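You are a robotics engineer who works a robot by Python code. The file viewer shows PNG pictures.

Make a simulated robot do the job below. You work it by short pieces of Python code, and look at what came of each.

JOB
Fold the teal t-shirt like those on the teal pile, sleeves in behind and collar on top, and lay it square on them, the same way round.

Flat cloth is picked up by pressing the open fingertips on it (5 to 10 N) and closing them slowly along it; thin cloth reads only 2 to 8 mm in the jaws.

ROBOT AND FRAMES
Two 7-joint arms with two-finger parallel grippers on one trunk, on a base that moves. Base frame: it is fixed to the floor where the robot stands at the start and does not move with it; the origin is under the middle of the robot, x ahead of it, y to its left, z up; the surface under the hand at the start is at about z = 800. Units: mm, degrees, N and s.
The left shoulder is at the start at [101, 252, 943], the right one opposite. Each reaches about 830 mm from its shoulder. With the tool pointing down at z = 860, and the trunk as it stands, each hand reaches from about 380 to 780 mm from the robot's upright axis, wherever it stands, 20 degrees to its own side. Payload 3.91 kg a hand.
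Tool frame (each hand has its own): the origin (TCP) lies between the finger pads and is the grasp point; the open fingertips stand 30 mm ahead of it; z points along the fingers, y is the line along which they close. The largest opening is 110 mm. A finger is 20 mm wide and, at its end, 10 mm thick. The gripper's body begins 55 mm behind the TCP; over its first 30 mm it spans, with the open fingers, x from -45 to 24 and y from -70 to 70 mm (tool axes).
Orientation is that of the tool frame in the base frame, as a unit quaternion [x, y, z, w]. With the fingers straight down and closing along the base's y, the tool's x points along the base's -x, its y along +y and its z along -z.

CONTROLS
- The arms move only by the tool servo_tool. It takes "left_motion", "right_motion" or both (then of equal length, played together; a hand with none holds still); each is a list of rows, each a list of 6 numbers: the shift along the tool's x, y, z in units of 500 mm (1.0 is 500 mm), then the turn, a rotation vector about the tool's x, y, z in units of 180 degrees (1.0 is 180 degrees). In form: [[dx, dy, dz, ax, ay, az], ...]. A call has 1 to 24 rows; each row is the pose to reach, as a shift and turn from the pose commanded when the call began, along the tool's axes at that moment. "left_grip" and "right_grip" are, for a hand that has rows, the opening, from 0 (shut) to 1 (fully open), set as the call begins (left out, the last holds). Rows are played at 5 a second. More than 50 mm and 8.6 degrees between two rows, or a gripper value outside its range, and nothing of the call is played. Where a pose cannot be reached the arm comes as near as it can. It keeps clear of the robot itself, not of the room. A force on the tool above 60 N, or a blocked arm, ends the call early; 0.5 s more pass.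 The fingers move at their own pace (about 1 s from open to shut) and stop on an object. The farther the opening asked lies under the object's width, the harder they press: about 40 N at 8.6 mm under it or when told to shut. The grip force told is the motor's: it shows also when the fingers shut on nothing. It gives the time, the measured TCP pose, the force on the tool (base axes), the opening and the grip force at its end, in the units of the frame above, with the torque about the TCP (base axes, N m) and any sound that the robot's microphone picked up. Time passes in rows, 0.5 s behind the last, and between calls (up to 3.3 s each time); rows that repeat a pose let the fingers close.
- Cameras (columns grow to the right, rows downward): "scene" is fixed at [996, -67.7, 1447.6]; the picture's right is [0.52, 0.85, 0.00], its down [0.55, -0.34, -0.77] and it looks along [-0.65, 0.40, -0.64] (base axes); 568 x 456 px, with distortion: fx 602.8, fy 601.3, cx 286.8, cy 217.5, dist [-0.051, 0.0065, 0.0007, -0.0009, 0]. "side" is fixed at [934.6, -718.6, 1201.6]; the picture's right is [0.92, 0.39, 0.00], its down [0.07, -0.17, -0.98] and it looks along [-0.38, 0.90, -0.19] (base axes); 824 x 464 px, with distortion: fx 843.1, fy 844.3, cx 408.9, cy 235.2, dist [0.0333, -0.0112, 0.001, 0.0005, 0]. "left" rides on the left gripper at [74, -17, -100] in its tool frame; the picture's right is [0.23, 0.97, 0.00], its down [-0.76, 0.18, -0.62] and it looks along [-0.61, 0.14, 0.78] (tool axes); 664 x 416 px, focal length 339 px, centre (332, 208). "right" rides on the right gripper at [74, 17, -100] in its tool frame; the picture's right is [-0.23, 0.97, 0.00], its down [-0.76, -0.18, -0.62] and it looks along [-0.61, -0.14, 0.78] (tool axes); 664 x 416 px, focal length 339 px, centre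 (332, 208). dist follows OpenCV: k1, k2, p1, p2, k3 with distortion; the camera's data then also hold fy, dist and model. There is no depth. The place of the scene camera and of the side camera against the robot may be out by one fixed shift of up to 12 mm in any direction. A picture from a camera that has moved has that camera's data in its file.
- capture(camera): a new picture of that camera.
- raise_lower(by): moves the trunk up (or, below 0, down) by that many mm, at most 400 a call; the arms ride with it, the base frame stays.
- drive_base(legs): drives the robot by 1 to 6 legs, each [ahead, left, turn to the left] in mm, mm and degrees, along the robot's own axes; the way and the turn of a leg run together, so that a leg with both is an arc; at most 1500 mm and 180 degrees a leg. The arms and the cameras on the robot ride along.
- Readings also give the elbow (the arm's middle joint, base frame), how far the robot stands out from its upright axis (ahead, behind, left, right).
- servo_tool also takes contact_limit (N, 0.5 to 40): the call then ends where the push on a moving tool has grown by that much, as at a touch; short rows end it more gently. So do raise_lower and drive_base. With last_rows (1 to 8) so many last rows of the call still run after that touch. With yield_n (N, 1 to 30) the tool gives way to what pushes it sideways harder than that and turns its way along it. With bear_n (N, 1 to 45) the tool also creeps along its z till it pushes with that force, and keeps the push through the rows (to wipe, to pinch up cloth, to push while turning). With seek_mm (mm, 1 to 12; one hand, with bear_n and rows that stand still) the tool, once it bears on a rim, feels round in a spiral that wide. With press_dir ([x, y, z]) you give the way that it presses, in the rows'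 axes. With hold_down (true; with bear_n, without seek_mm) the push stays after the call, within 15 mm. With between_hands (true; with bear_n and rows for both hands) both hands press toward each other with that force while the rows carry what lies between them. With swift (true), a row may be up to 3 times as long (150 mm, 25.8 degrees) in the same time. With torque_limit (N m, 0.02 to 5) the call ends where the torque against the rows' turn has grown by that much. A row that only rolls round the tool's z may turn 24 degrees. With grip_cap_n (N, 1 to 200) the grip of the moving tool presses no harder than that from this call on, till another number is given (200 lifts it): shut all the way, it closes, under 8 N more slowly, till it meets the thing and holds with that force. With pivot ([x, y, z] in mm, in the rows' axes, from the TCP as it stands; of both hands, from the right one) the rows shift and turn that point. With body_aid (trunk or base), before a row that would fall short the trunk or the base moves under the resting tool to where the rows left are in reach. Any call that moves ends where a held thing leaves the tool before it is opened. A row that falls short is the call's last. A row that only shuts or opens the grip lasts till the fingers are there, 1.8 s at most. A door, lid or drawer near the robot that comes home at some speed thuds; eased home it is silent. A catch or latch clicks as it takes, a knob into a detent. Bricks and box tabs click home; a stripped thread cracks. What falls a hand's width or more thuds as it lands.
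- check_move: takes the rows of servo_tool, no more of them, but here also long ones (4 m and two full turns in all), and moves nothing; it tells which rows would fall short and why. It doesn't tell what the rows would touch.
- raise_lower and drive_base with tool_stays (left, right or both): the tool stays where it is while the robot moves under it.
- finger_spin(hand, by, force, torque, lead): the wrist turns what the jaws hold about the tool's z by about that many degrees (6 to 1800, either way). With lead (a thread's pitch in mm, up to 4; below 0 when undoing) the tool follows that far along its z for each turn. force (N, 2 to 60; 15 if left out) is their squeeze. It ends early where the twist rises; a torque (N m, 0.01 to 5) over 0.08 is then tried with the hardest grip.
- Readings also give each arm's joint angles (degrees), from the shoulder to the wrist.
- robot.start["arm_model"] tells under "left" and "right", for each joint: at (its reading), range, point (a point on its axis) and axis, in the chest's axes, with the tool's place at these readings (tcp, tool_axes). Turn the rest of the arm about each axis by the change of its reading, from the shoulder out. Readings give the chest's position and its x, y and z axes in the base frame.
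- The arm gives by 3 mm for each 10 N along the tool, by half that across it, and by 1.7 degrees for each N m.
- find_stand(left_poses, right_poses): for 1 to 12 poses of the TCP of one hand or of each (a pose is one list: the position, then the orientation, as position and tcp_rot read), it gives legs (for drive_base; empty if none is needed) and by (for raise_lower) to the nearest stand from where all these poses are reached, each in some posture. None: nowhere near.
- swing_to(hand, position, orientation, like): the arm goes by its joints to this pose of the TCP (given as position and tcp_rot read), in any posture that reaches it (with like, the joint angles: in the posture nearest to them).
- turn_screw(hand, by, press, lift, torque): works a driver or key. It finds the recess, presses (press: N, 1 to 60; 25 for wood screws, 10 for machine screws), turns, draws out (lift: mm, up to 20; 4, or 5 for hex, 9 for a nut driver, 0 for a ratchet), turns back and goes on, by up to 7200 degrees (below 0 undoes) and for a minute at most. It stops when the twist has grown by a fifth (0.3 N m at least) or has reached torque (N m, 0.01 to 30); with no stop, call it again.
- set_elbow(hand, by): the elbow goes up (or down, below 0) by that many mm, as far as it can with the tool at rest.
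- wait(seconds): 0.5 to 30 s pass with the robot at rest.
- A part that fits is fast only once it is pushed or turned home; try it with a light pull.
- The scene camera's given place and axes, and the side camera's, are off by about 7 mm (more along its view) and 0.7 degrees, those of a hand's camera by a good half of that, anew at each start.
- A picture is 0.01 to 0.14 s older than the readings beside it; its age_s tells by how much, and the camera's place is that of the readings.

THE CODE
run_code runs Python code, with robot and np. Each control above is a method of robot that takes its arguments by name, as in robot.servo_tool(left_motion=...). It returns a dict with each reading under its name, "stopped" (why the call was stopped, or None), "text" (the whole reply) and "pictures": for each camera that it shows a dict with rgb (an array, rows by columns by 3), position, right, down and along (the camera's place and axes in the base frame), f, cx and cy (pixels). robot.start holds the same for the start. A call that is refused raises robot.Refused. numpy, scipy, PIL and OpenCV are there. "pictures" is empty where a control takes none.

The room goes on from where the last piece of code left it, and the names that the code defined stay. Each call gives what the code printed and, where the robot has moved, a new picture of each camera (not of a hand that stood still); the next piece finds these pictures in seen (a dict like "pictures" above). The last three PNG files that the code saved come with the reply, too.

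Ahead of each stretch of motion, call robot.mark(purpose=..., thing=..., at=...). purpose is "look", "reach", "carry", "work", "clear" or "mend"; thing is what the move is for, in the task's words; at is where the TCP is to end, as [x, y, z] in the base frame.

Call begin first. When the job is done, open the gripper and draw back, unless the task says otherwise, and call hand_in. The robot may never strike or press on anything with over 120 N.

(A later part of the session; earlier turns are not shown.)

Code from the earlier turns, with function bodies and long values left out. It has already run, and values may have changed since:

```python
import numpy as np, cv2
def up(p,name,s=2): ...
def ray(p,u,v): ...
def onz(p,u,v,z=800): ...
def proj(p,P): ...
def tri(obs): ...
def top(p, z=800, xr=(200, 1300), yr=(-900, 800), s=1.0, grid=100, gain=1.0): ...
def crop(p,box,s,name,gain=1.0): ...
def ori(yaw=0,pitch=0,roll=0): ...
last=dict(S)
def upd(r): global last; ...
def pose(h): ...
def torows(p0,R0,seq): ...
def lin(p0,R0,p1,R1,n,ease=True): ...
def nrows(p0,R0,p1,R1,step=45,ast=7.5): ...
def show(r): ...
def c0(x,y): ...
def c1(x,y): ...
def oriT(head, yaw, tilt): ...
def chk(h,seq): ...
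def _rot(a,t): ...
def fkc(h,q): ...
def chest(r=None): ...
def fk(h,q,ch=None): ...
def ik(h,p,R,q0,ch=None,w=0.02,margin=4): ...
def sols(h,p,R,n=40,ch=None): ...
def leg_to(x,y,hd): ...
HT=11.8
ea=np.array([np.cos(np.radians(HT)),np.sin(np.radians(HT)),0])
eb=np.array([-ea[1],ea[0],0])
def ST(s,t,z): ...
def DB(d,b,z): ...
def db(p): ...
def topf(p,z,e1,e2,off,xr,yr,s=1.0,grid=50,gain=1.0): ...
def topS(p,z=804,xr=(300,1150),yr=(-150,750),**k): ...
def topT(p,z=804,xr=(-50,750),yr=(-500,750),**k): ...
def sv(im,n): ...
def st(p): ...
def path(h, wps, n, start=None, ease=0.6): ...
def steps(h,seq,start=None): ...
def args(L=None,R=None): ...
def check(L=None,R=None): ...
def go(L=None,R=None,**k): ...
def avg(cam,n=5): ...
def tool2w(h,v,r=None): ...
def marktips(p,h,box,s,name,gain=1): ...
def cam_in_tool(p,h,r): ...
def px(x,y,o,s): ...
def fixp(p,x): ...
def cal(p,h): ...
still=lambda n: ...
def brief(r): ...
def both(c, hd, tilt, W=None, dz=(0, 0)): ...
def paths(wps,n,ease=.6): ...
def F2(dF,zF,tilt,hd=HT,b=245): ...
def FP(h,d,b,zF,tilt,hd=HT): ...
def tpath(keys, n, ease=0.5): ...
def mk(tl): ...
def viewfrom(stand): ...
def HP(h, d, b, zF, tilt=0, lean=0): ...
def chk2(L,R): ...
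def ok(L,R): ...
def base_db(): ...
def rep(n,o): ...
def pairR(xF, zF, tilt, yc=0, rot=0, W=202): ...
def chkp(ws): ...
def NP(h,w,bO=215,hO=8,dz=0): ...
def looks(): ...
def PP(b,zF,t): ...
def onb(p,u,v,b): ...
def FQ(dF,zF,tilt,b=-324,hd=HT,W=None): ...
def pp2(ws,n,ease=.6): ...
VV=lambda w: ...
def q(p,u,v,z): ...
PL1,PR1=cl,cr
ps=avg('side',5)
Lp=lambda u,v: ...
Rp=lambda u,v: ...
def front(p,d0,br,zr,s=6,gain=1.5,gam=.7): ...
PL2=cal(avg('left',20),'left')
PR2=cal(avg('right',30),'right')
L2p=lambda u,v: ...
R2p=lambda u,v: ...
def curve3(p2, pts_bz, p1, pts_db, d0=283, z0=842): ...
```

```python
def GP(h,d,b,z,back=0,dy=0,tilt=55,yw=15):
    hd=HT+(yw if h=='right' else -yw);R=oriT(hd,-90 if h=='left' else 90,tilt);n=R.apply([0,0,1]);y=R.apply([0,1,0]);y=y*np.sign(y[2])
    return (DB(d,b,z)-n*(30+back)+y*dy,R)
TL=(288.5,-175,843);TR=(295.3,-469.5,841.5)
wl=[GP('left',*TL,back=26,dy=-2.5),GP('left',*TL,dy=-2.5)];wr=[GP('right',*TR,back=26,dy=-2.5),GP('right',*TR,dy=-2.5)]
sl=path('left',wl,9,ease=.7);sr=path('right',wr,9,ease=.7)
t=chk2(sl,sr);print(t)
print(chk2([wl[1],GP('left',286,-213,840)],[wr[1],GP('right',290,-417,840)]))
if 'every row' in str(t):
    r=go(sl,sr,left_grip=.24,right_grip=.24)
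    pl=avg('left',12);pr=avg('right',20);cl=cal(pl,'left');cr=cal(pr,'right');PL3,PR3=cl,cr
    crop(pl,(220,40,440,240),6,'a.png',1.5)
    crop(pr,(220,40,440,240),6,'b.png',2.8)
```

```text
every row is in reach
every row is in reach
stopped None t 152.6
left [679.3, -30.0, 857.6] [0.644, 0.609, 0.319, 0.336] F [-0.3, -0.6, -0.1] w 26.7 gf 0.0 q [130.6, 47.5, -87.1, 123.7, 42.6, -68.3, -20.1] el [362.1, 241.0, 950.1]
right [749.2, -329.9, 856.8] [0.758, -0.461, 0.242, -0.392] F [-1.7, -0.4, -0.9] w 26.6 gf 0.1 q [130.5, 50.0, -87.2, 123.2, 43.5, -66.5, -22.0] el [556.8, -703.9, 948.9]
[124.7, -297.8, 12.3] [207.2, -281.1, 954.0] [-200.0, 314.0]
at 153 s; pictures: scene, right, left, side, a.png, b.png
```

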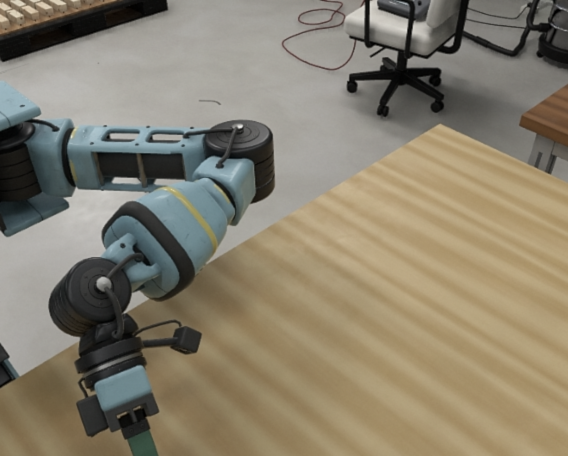

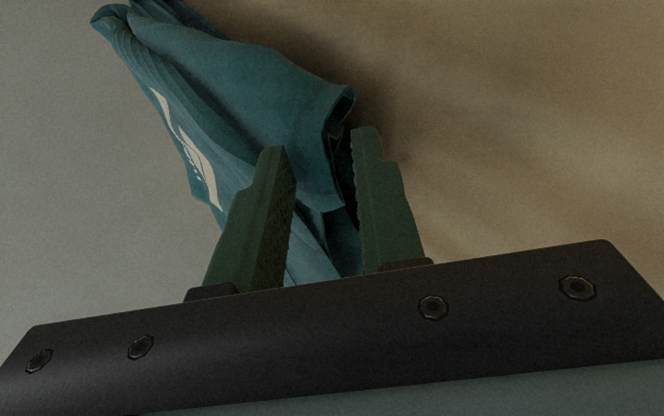

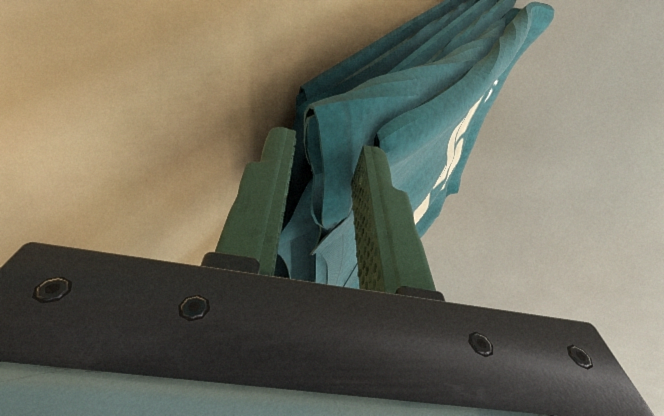

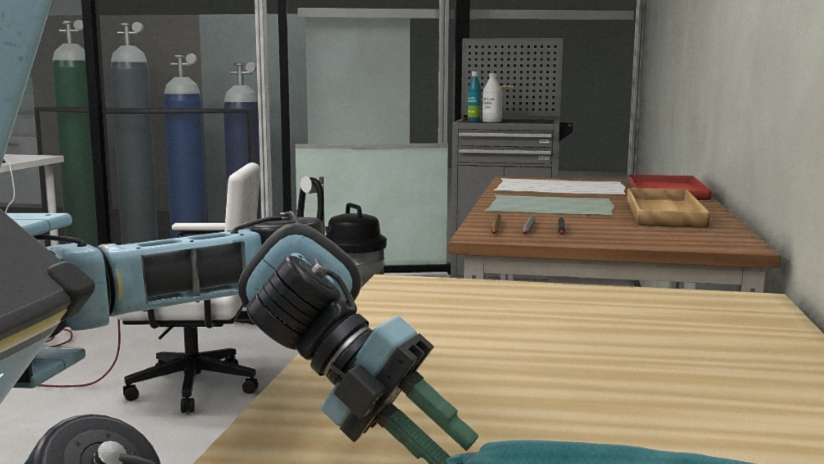

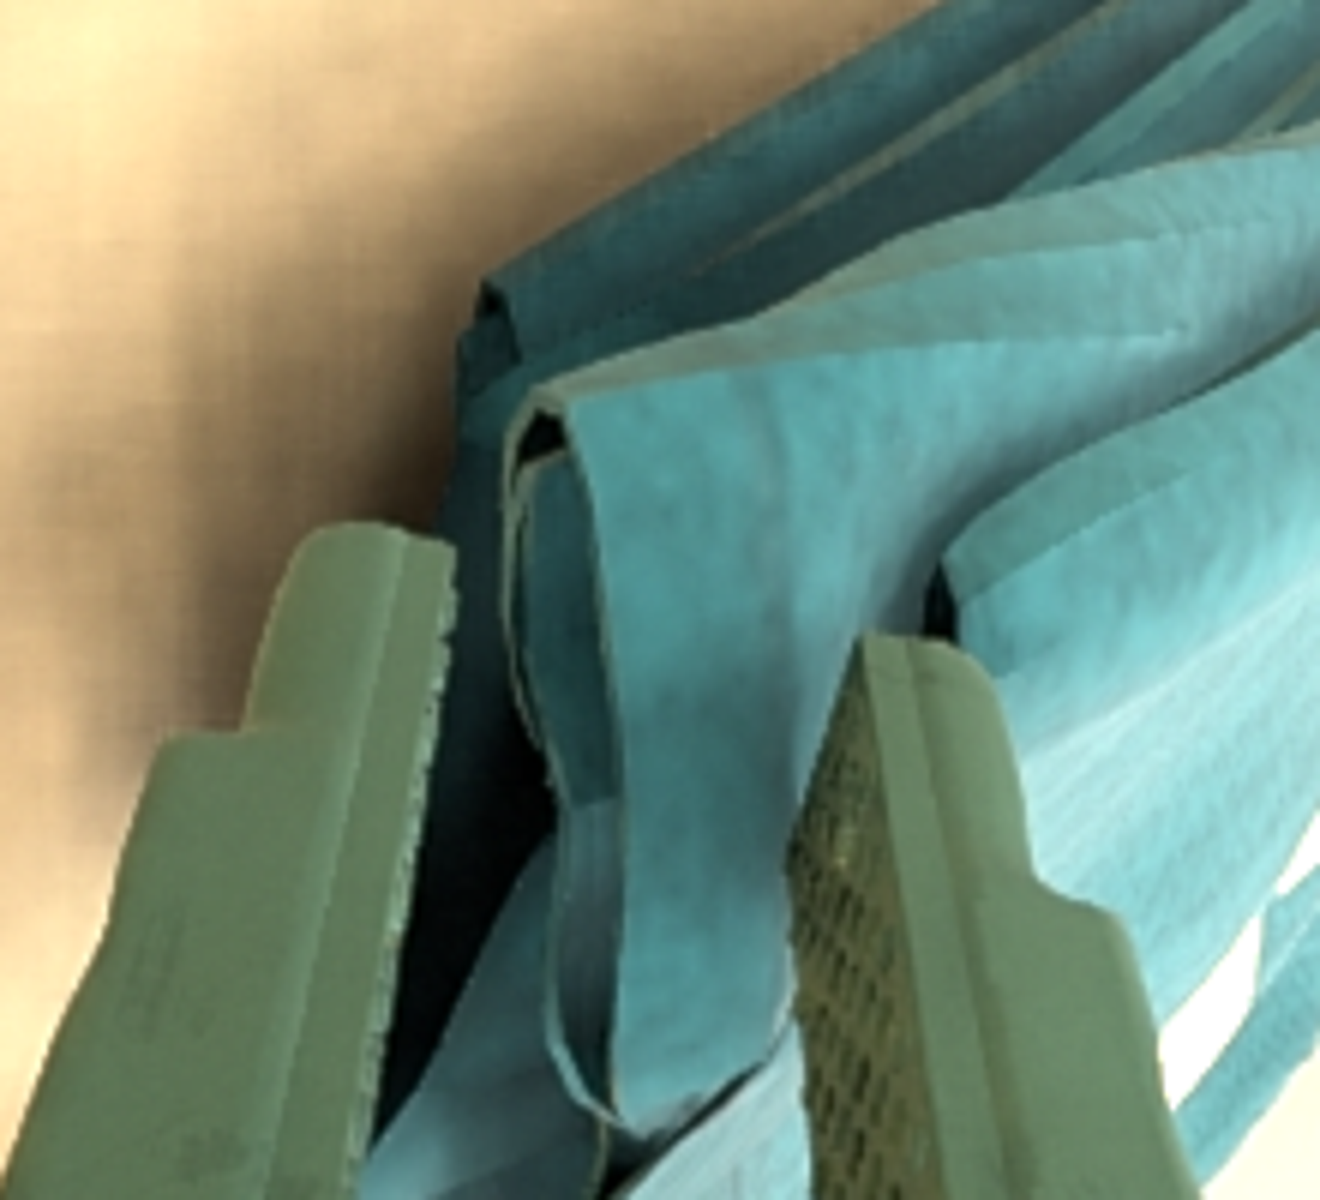

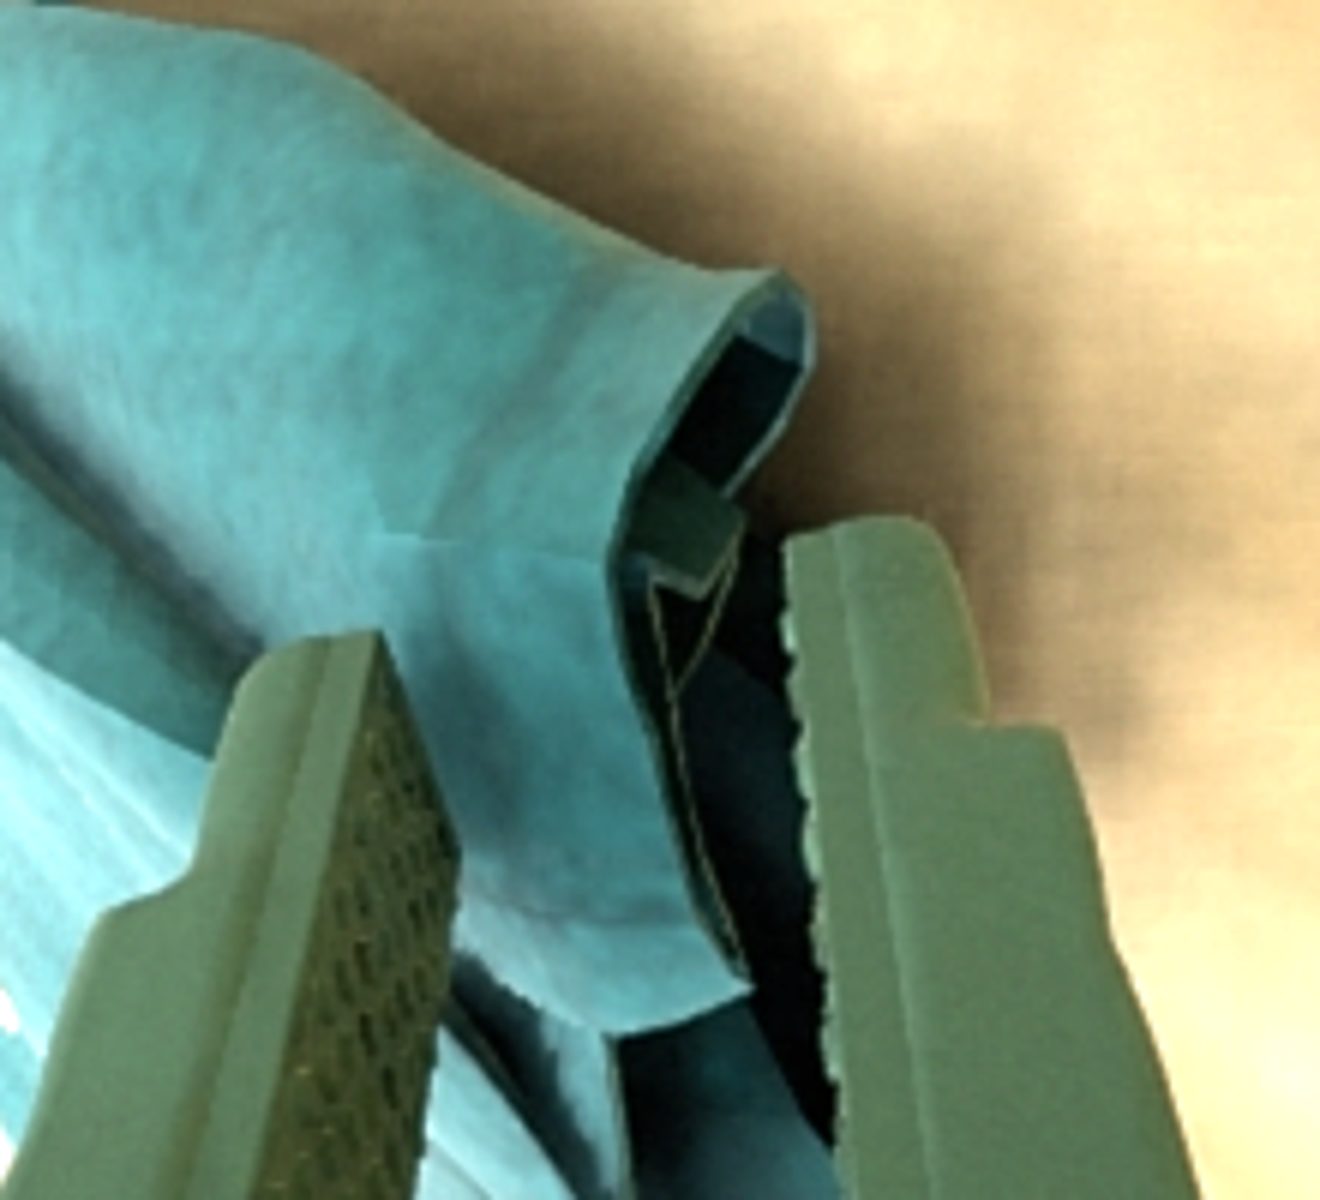

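```python
L3p=lambda u,v:(PL3,220+u/6-.5,40+v/6-.5)
R3p=lambda u,v:(PR3,220+u/6-.5,40+v/6-.5)
def fb(p,b,z,d0=283):
    u,v=proj(p,DB(d0,b,z));return (p,float(u),float(v))
def tl(h,X):
    P,R=pose(h);return R.inv().apply(X-P).round(1)
for k,h,o in [('L inner vtx','left',[fb(PL2,-179,839),L3p(565,808)]),('L end','left',[Lp(140,378),L2p(650,612),L3p(650,1140)]),('L outer corner','left',[Lp(148,66),L2p(675,160),L3p(545,392)]),('L shoulder','left',[Lp(272,198),L2p(840,308),L3p(945,560)]),
 ('R seam','right',[Rp(1310,180),R2p(785,452),R3p(703,922)]),('R corner','right',[Rp(1305,232),R2p(820,507),R3p(752,988)]),('R bend','right',[Rp(1272,62),R2p(712,265),R3p(608,560)]),('R inner a','right',[R2p(727,268),R3p(650,578)]),('R inner b','right',[R2p(767,303),R3p(700,595)])]:
    X,e=tri(o);print(k,db(X).round(1),'tool',tl(h,X),e)
for h,p in(('left',PL3),('right',PR3)):
    P,R=pose(h);print(h,db(P+R.apply([0,0,30])).round(1))
```

```text
L inner vtx [ 277.8 -176.8  842.2] tool [-4.7 -3.7 21.7] [array([-0.1, -0.1]), array([0.1, 0.1])]
L end [ 280.4 -212.7  850.4] tool [-38.6   9.8  26.6] [array([-0.2,  0.8]), array([ 0.3, -1.2]), array([-0.3, -0. ])]
L outer corner [ 287.7 -152.8  832.5] tool [21.1 -9.7 30. ] [array([0.2, 1. ]), array([-1.2, -2.7]), array([1.8, 1.4])]
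L shoulder [ 309.9 -169.1  852.8] tool [11.1 21.6 39.5] [array([ 0.3, -0. ]), array([-0.3, -0.9]), array([0.2, 1.4])]
R seam [ 280.5 -460.6  842.6] tool [-12.5   3.9  19.1] [array([-0.6, -0.5]), array([-0.5,  0.2]), array([1.1, 1.2])]
R corner [ 280.6 -449.4  838.6] tool [-23.3   5.3  23.9] [array([-1. , -1.3]), array([-0.,  1.]), array([0.8, 1.9])]
R bend [ 289.9 -485.5  841.3] tool [14.   3.6 21.9] [array([-1.2, -2.2]), array([-0. ,  1.1]), array([1.2, 3.7])]
R inner a [ 289.3 -485.   839.2] tool [13.3  5.6 22.8] [array([ 0.2, -0.1]), array([-0.2,  0.1])]
R inner b [ 294.2 -476.5  831.6] tool [ 6.4  7.8 32.8] [array([-0.4,  0.1]), array([ 0.5, -0.1])]
left [ 287.6 -174.6  840.5]
right [ 294.6 -469.7  839.5]
at 153 s; pictures: none, as the robot has not moved
```

```python
L=[[0,0,.5/500,0,0,0]]*6
Rr=[[6/500,0,1/500,0,0,0]]*6
r=upd(robot.servo_tool(left_motion=L,right_motion=Rr,left_grip=0,right_grip=0));show(r)
pl=avg('left',12);pr=avg('right',20);cl=cal(pl,'left');cr=cal(pr,'right');PL4,PR4=cl,cr
crop(pl,(220,40,440,240),5,'a.png',1.5)
crop(pr,(220,40,440,240),5,'b.png',2.8)
```

```text
stopped None t 153.8
left [679.7, -29.4, 857.7] [0.644, 0.609, 0.319, 0.335] F [-0.1, -0.9, -0.1] w 2.2 gf 40.6 q [130.6, 47.5, -87.1, 123.5, 42.7, -68.2, -20.3] el [362.1, 241.0, 950.1]
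right [752.6, -335.4, 856.4] [0.758, -0.461, 0.242, -0.392] F [-1.6, -0.3, -0.8] w 2.2 gf 39.6 q [130.4, 50.8, -87.1, 122.9, 43.9, -65.8, -23.0] el [554.1, -707.9, 948.9]
[124.7, -297.8, 12.3] [207.1, -281.0, 953.9] [-200.0, 314.0]
at 154 s; pictures: scene, right, left, side, a.png, b.png
```

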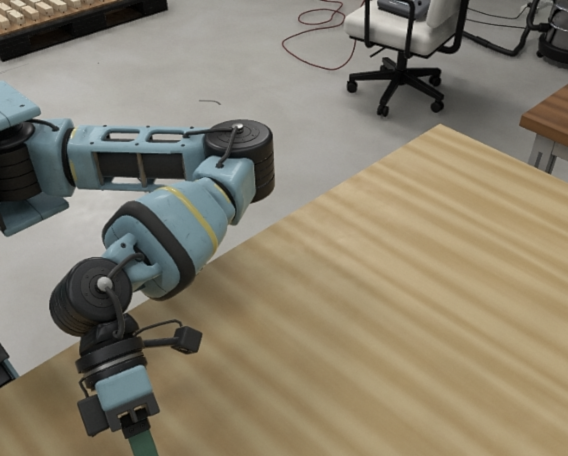

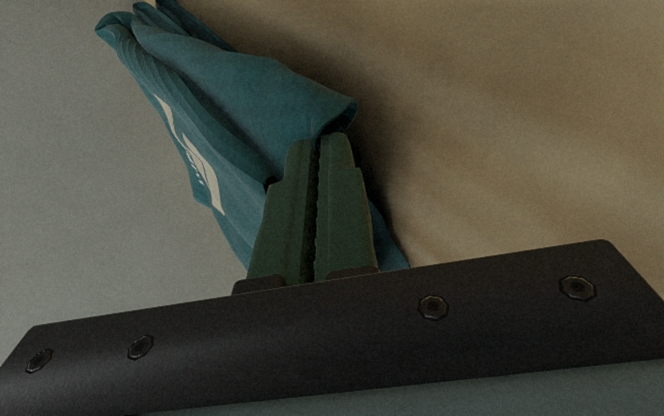

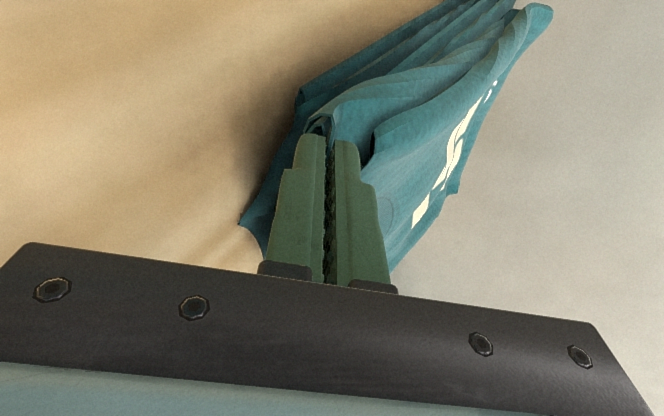

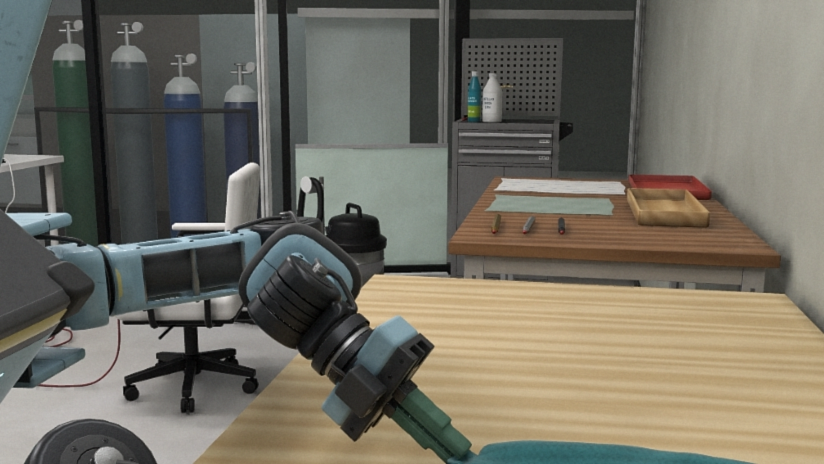

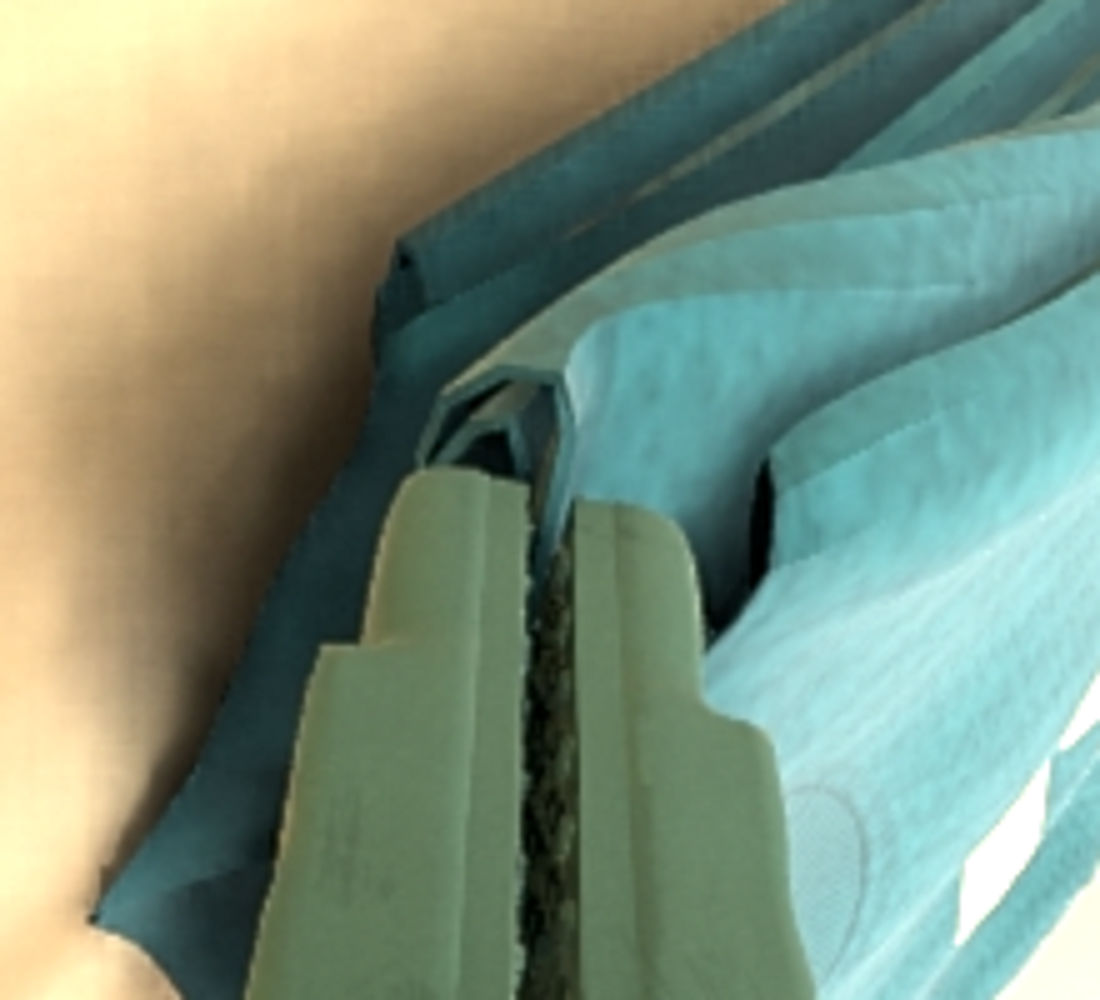

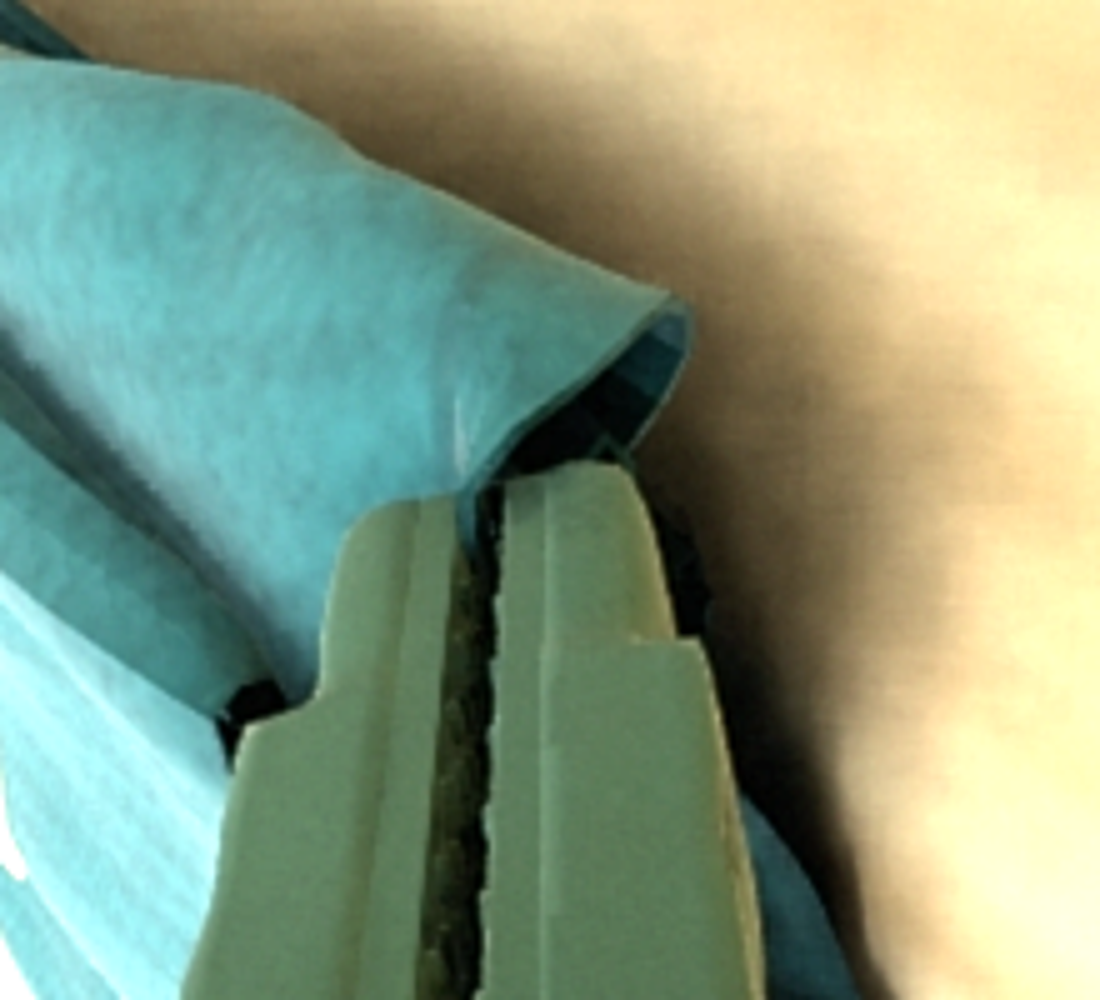

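```python
wl=[GP('left',286.5,-191,844),GP('left',284.5,-210,844.5)];wr=[GP('right',294,-452,848),GP('right',289,-420,849)]
sl=path('left',wl,9,ease=.6);sr=path('right',wr,9,ease=.6)
t=chk2(sl,sr);print(t)
if 'every row' in str(t):
    robot.mark(purpose="mend",thing="side flaps of the teal t-shirt, drawn back in",at=[float(x) for x in wr[-1][0]])
    r=go(sl,sr)
    pl=avg('left',12);pr=avg('right',20);cl=cal(pl,'left');cr=cal(pr,'right');PL5,PR5=cl,cr
    crop(pl,(200,0,580,280),3,'a.png',1.5)
    crop(pr,(80,0,460,280),3,'b.png',2.8)
```

```text
every row is in reach
stopped None t 155.9
left [683.5, -65.2, 862.2] [0.644, 0.609, 0.32, 0.335] F [-0.5, 0.1, 0.3] w 2.2 gf 39.5 q [130.7, 41.3, -86.4, 122.5, 41.8, -72.6, -17.1] el [391.2, 219.0, 951.1]
right [733.7, -282.1, 866.8] [0.754, -0.465, 0.244, -0.395] F [-0.9, -1.1, -0.3] w 2.2 gf 39.7 q [130.8, 41.3, -85.8, 122.0, 42.1, -73.2, -17.1] el [581.2, -659.1, 952.0]
[124.7, -297.8, 12.3] [207.1, -281.0, 953.9] [-200.0, 314.0]
at 156 s; pictures: scene, right, left, side, a.png, b.png
```

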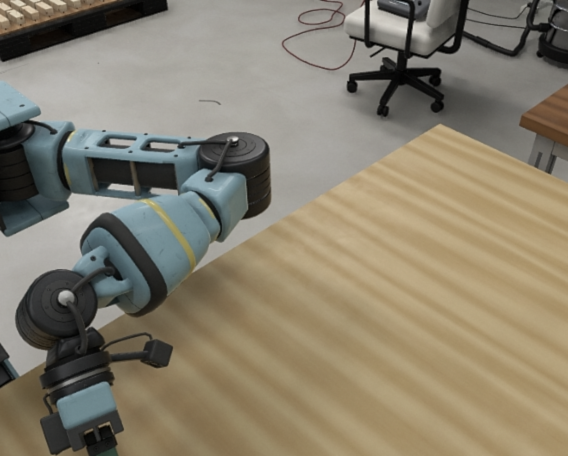

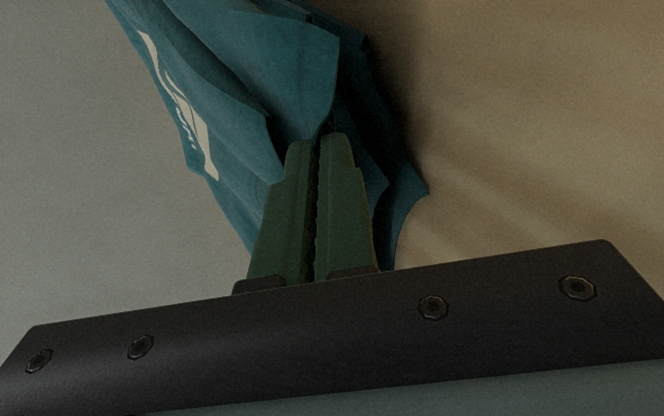

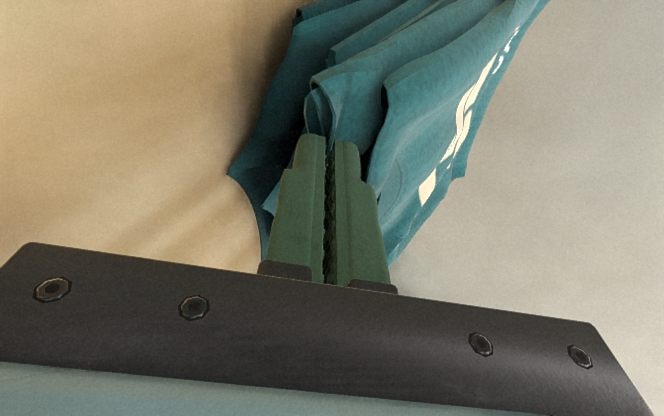

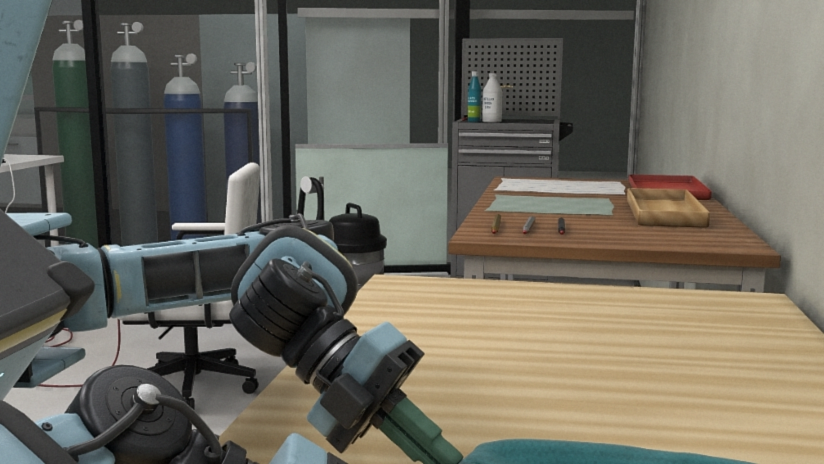

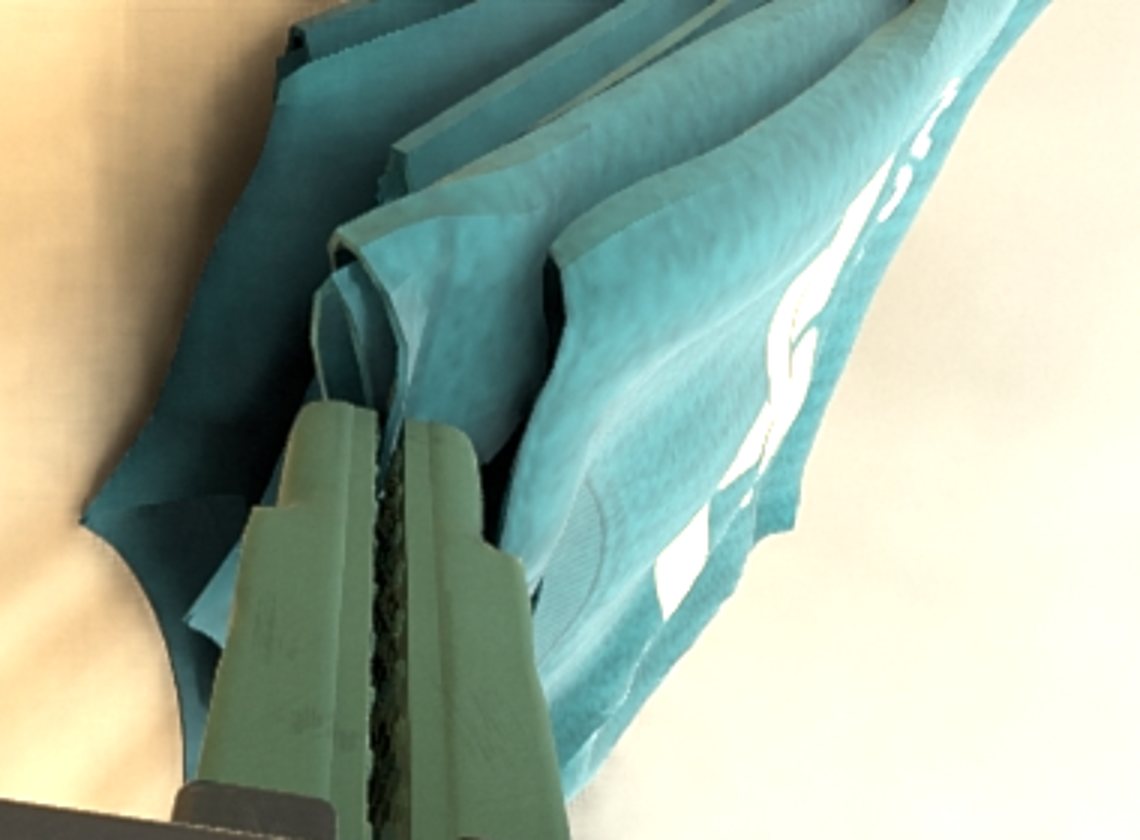

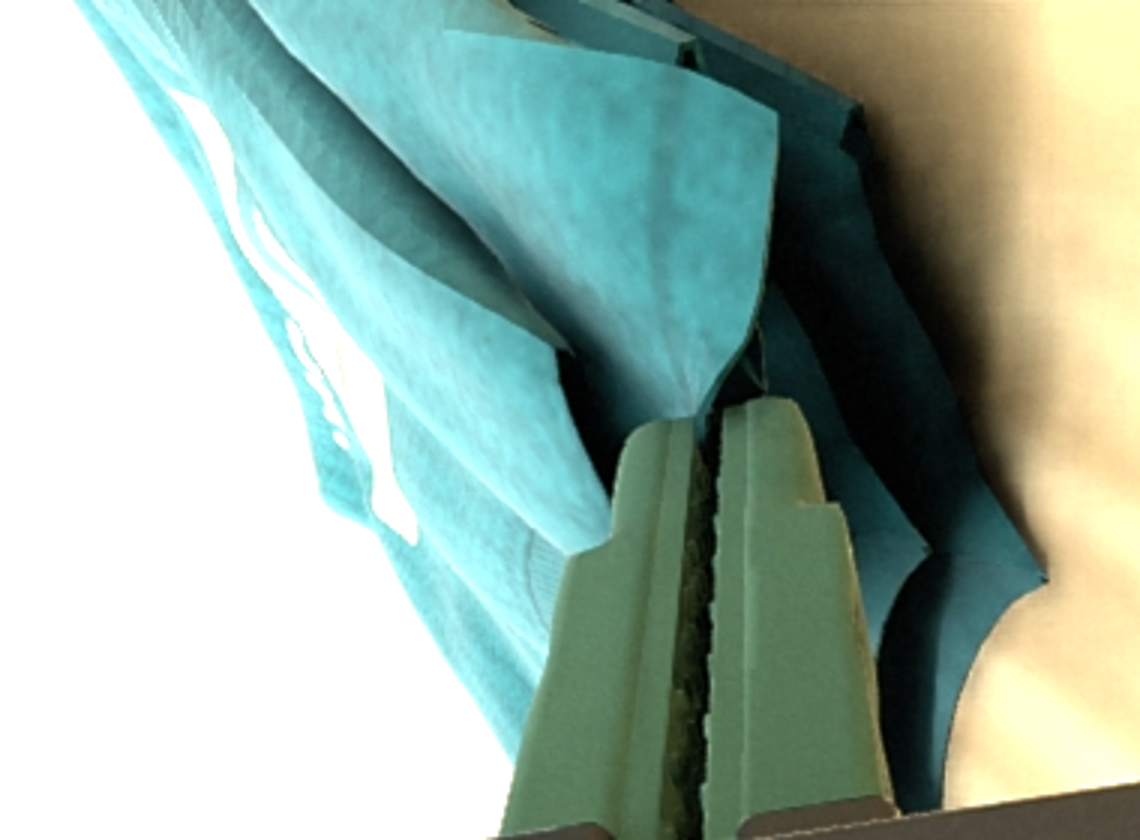

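```python
def ond(p,u,v,d):
    rr=ray(p,u,v);o=np.array(p['position']);return db(o+rr*(d+395-ea@o)/(ea@rr)).round(0)
L5=lambda u,v:(PL5,200+u/3-.5,v/3-.5);R5=lambda u,v:(PR5,80+u/3-.5,v/3-.5)
print('L shoulder',[ond(*L5(550,255),d) for d in(300,305,310)])
print('L fold',[ond(*L5(335,232),d) for d in(280,285,290)])
print('L pile corner',[ond(*L5(395,148),d) for d in(305,315,325)])
print('R shoulder',[ond(*R5(565,350),d) for d in(300,305,310)])
print('R fold',[ond(*R5(778,115),d) for d in(285,290,295)])
print('R pile corner',[ond(*R5(690,42),d) for d in(305,315,325)])
sv(np.hstack([front(PL5,295,(-330,-130),(785,935),s=3.5,gain=1.4),front(PR5,295,(-515,-315),(785,935),s=3.5,gain=2.6)]),'a.png')
ps2=avg('side',5)
a=np.vstack([ps['rgb'][420:464,420:824],ps2['rgb'][420:464,420:824]]);sv(cv2.resize(a,None,fx=3,fy=3,interpolation=cv2.INTER_CUBIC),'b.png')
```

```text
L shoulder [array([ 300., -177.,  858.]), array([ 305., -180.,  856.]), array([ 310., -183.,  854.])]
L fold [array([ 280., -172.,  840.]), array([ 285., -176.,  836.]), array([ 290., -180.,  832.])]
L pile corner [array([ 305., -174.,  830.]), array([ 315., -180.,  823.]), array([ 325., -186.,  816.])]
R shoulder [array([ 300., -443.,  865.]), array([ 305., -439.,  863.]), array([ 310., -436.,  861.])]
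R fold [array([ 285., -469.,  840.]), array([ 290., -466.,  837.]), array([ 295., -463.,  833.])]
R pile corner [array([ 305., -470.,  838.]), array([ 315., -466.,  832.]), array([ 325., -461.,  826.])]
at 156 s; pictures: a.png, b.png
```

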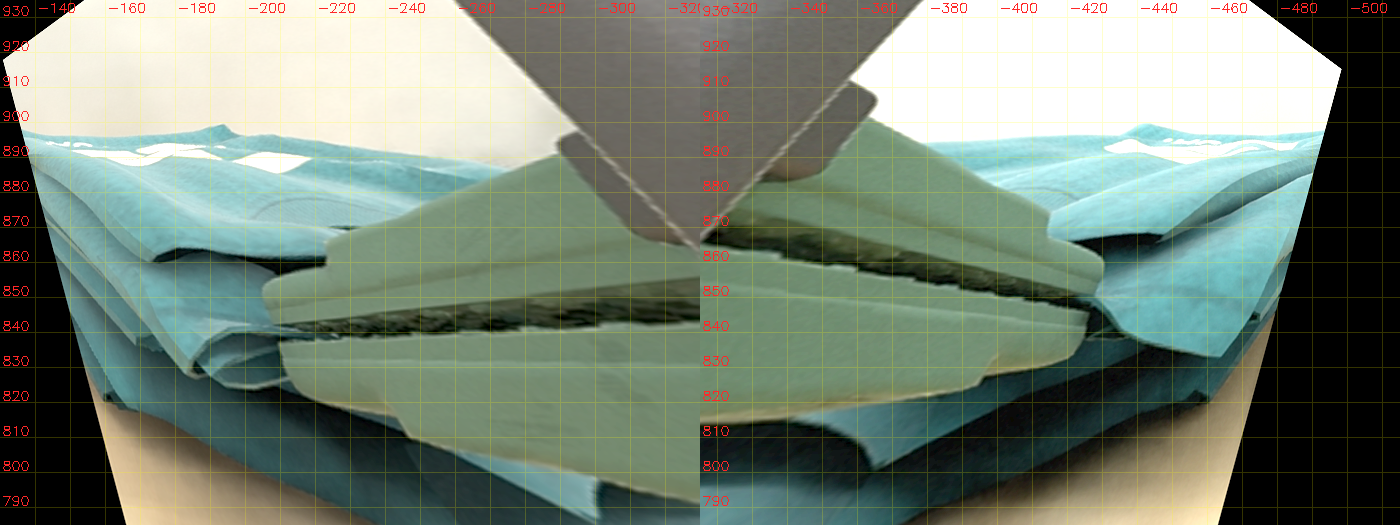

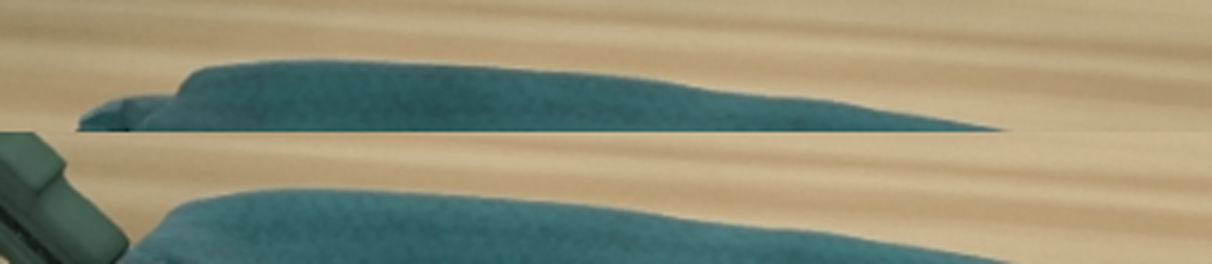

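```python
pL,pR=pose('left'),pose('right')
def bk(p,x): return (p[0]-p[1].apply([0,0,x]),p[1])
sl=[pL,pL,bk(pL,3),bk(pL,10),bk(pL,22),bk(pL,38)];sr=[pR,pR,bk(pR,3),bk(pR,10),bk(pR,22),bk(pR,38)]
ws=[FQ(245,935,45,b=-317,W=270),FQ(335,1075,22,b=-318,W=330)]
l2=path('left',[w[0] for w in ws],10,start=sl[-1],ease=.4);r2=path('right',[w[1] for w in ws],10,start=sr[-1],ease=.4)
t=chk2(sl+l2,sr+r2);print(t)
if 'every row' in str(t):
    robot.mark(purpose="clear",thing="folded teal t-shirt on the pile",at=[float(x) for x in ws[-1][1][0]])
    r=go(sl,sr,left_grip=.15,right_grip=.15)
    PL6=cal(avg('left',10),'left');PR6=cal(avg('right',16),'right')
    crop(PL6,(200,0,580,280),3,'a.png',1.5)
    crop(PR6,(80,0,460,280),3,'b.png',2.8)
```

```text
every row is in reach
stopped None t 158.3
left [652.8, -63.7, 883.7] [0.643, 0.611, 0.315, 0.336] F [-0.2, -0.8, -0.3] w 16.2 gf 0.0 q [132.9, 43.9, -84.0, 128.4, 45.7, -76.4, -16.0] el [378.0, 227.9, 962.0]
right [705.5, -295.7, 888.5] [0.754, -0.465, 0.243, -0.395] F [-2.0, -0.3, -0.8] w 16.3 gf 0.1 q [134.2, 43.8, -84.7, 128.1, 45.7, -76.7, -15.3] el [574.0, -673.0, 966.9]
[124.8, -297.8, 12.3] [207.3, -280.9, 953.6] [-200.0, 314.0]
at 158 s; pictures: scene, right, left, side, a.png, b.png
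```

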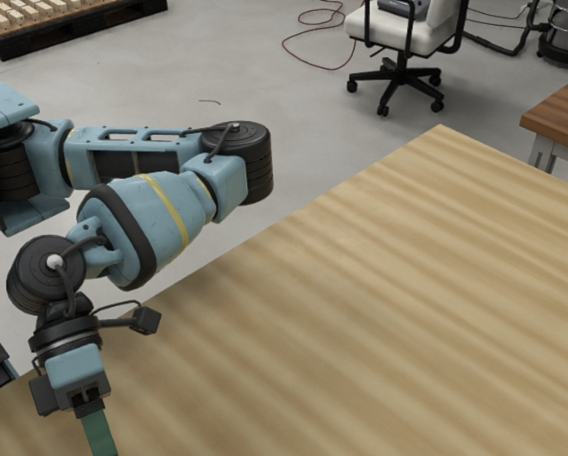

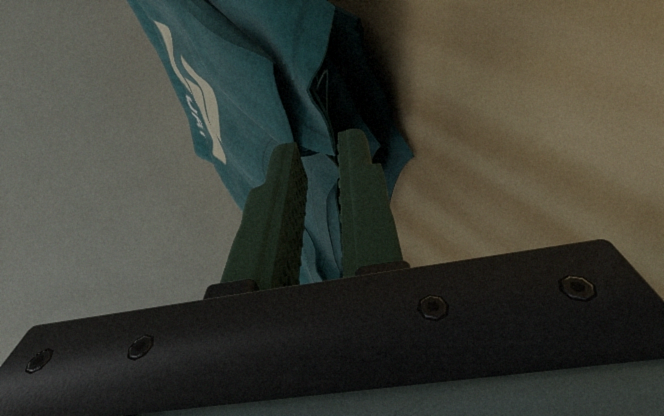

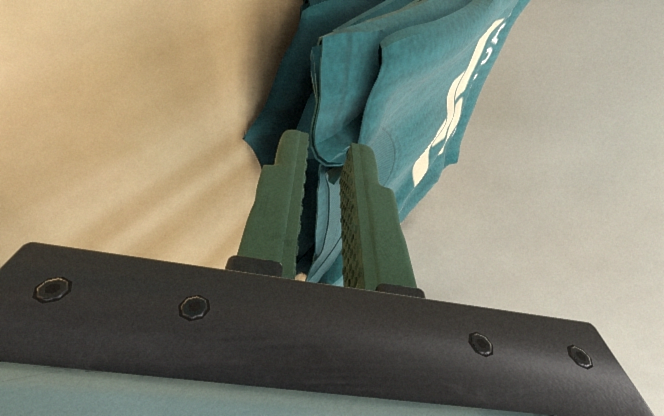

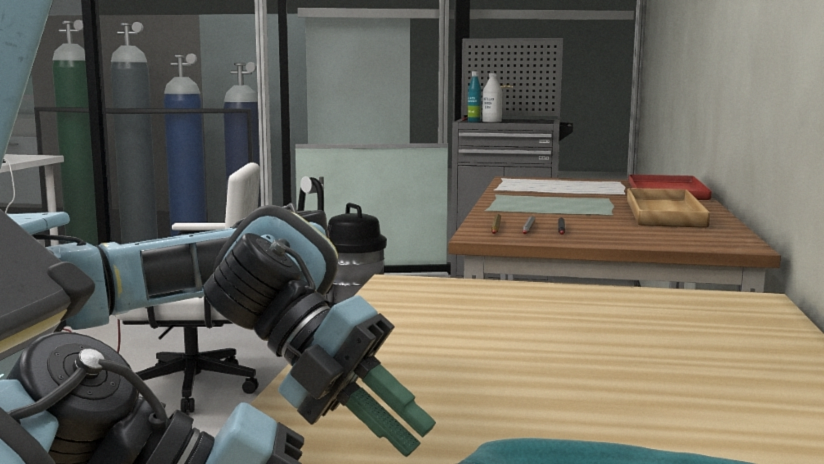

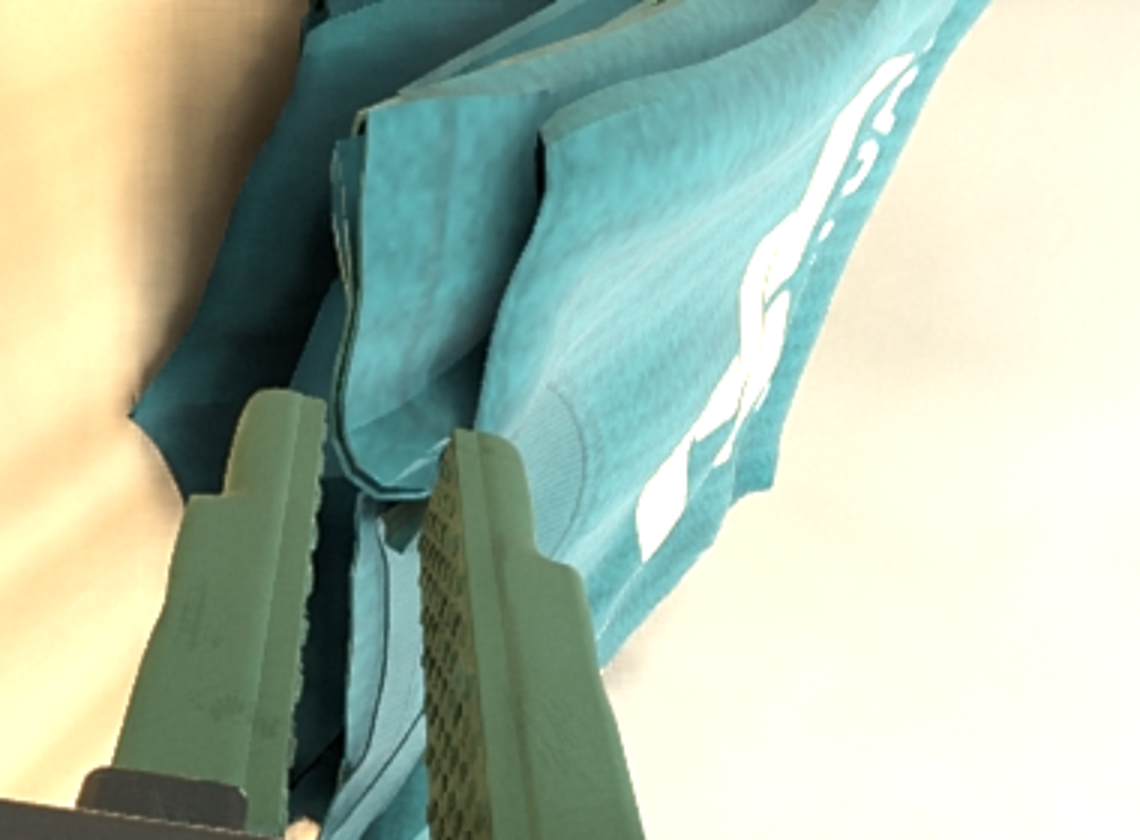

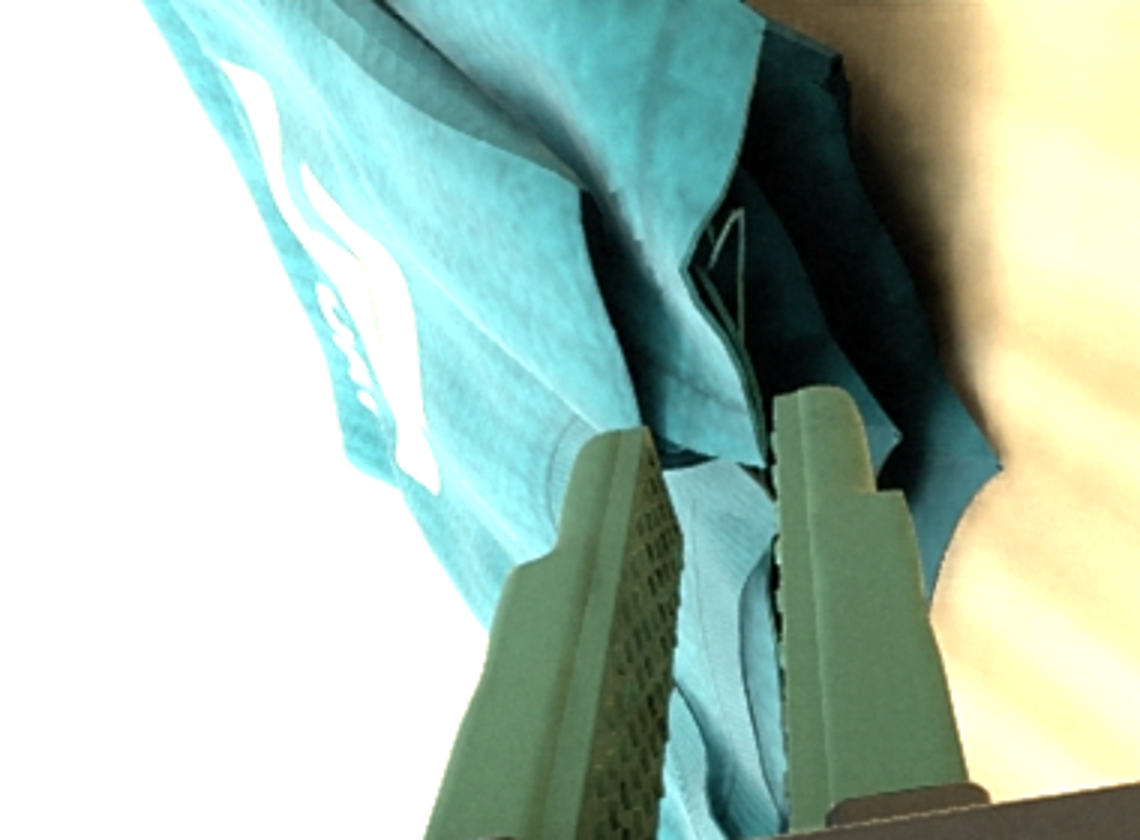

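```python
r=go(l2,r2,left_grip=1,right_grip=1)
pl=avg('left',10);pr=avg('right',16);PL7=cal(pl,'left');PR7=cal(pr,'right')
A=topT(PL7,z=852,xr=(200,700),yr=(-530,-110),s=1.6,gain=1.2)
B=topT(PR7,z=852,xr=(200,700),yr=(-530,-110),s=1.6,gain=2.0)
sv(np.hstack([A,B]),'c.png')
crop(pl,(130,0,480,280),4,'a.png',1.3)
crop(pr,(180,0,530,280),4,'b.png',2.4)
```

```text
stopped None t 160.8
left [733.0, -3.5, 1101.8] [0.622, 0.76, 0.148, 0.12] F [-0.3, -0.4, -0.5] w 109.8 gf 0.2 q [157.3, 15.9, -75.1, 53.2, 85.2, -106.9, -53.4] el [433.9, 91.0, 1102.9]
right [802.3, -325.7, 1103.7] [0.762, -0.62, 0.118, -0.145] F [-0.9, -0.1, -0.3] w 109.3 gf 0.0 q [157.5, 16.7, -75.1, 53.1, 85.0, -107.6, -53.1] el [567.1, -530.0, 1102.9]
[124.7, -297.8, 12.3] [207.1, -280.7, 952.9] [-200.0, 314.0]
at 161 s; pictures: scene, right, left, side, c.png, a.png, b.png
```

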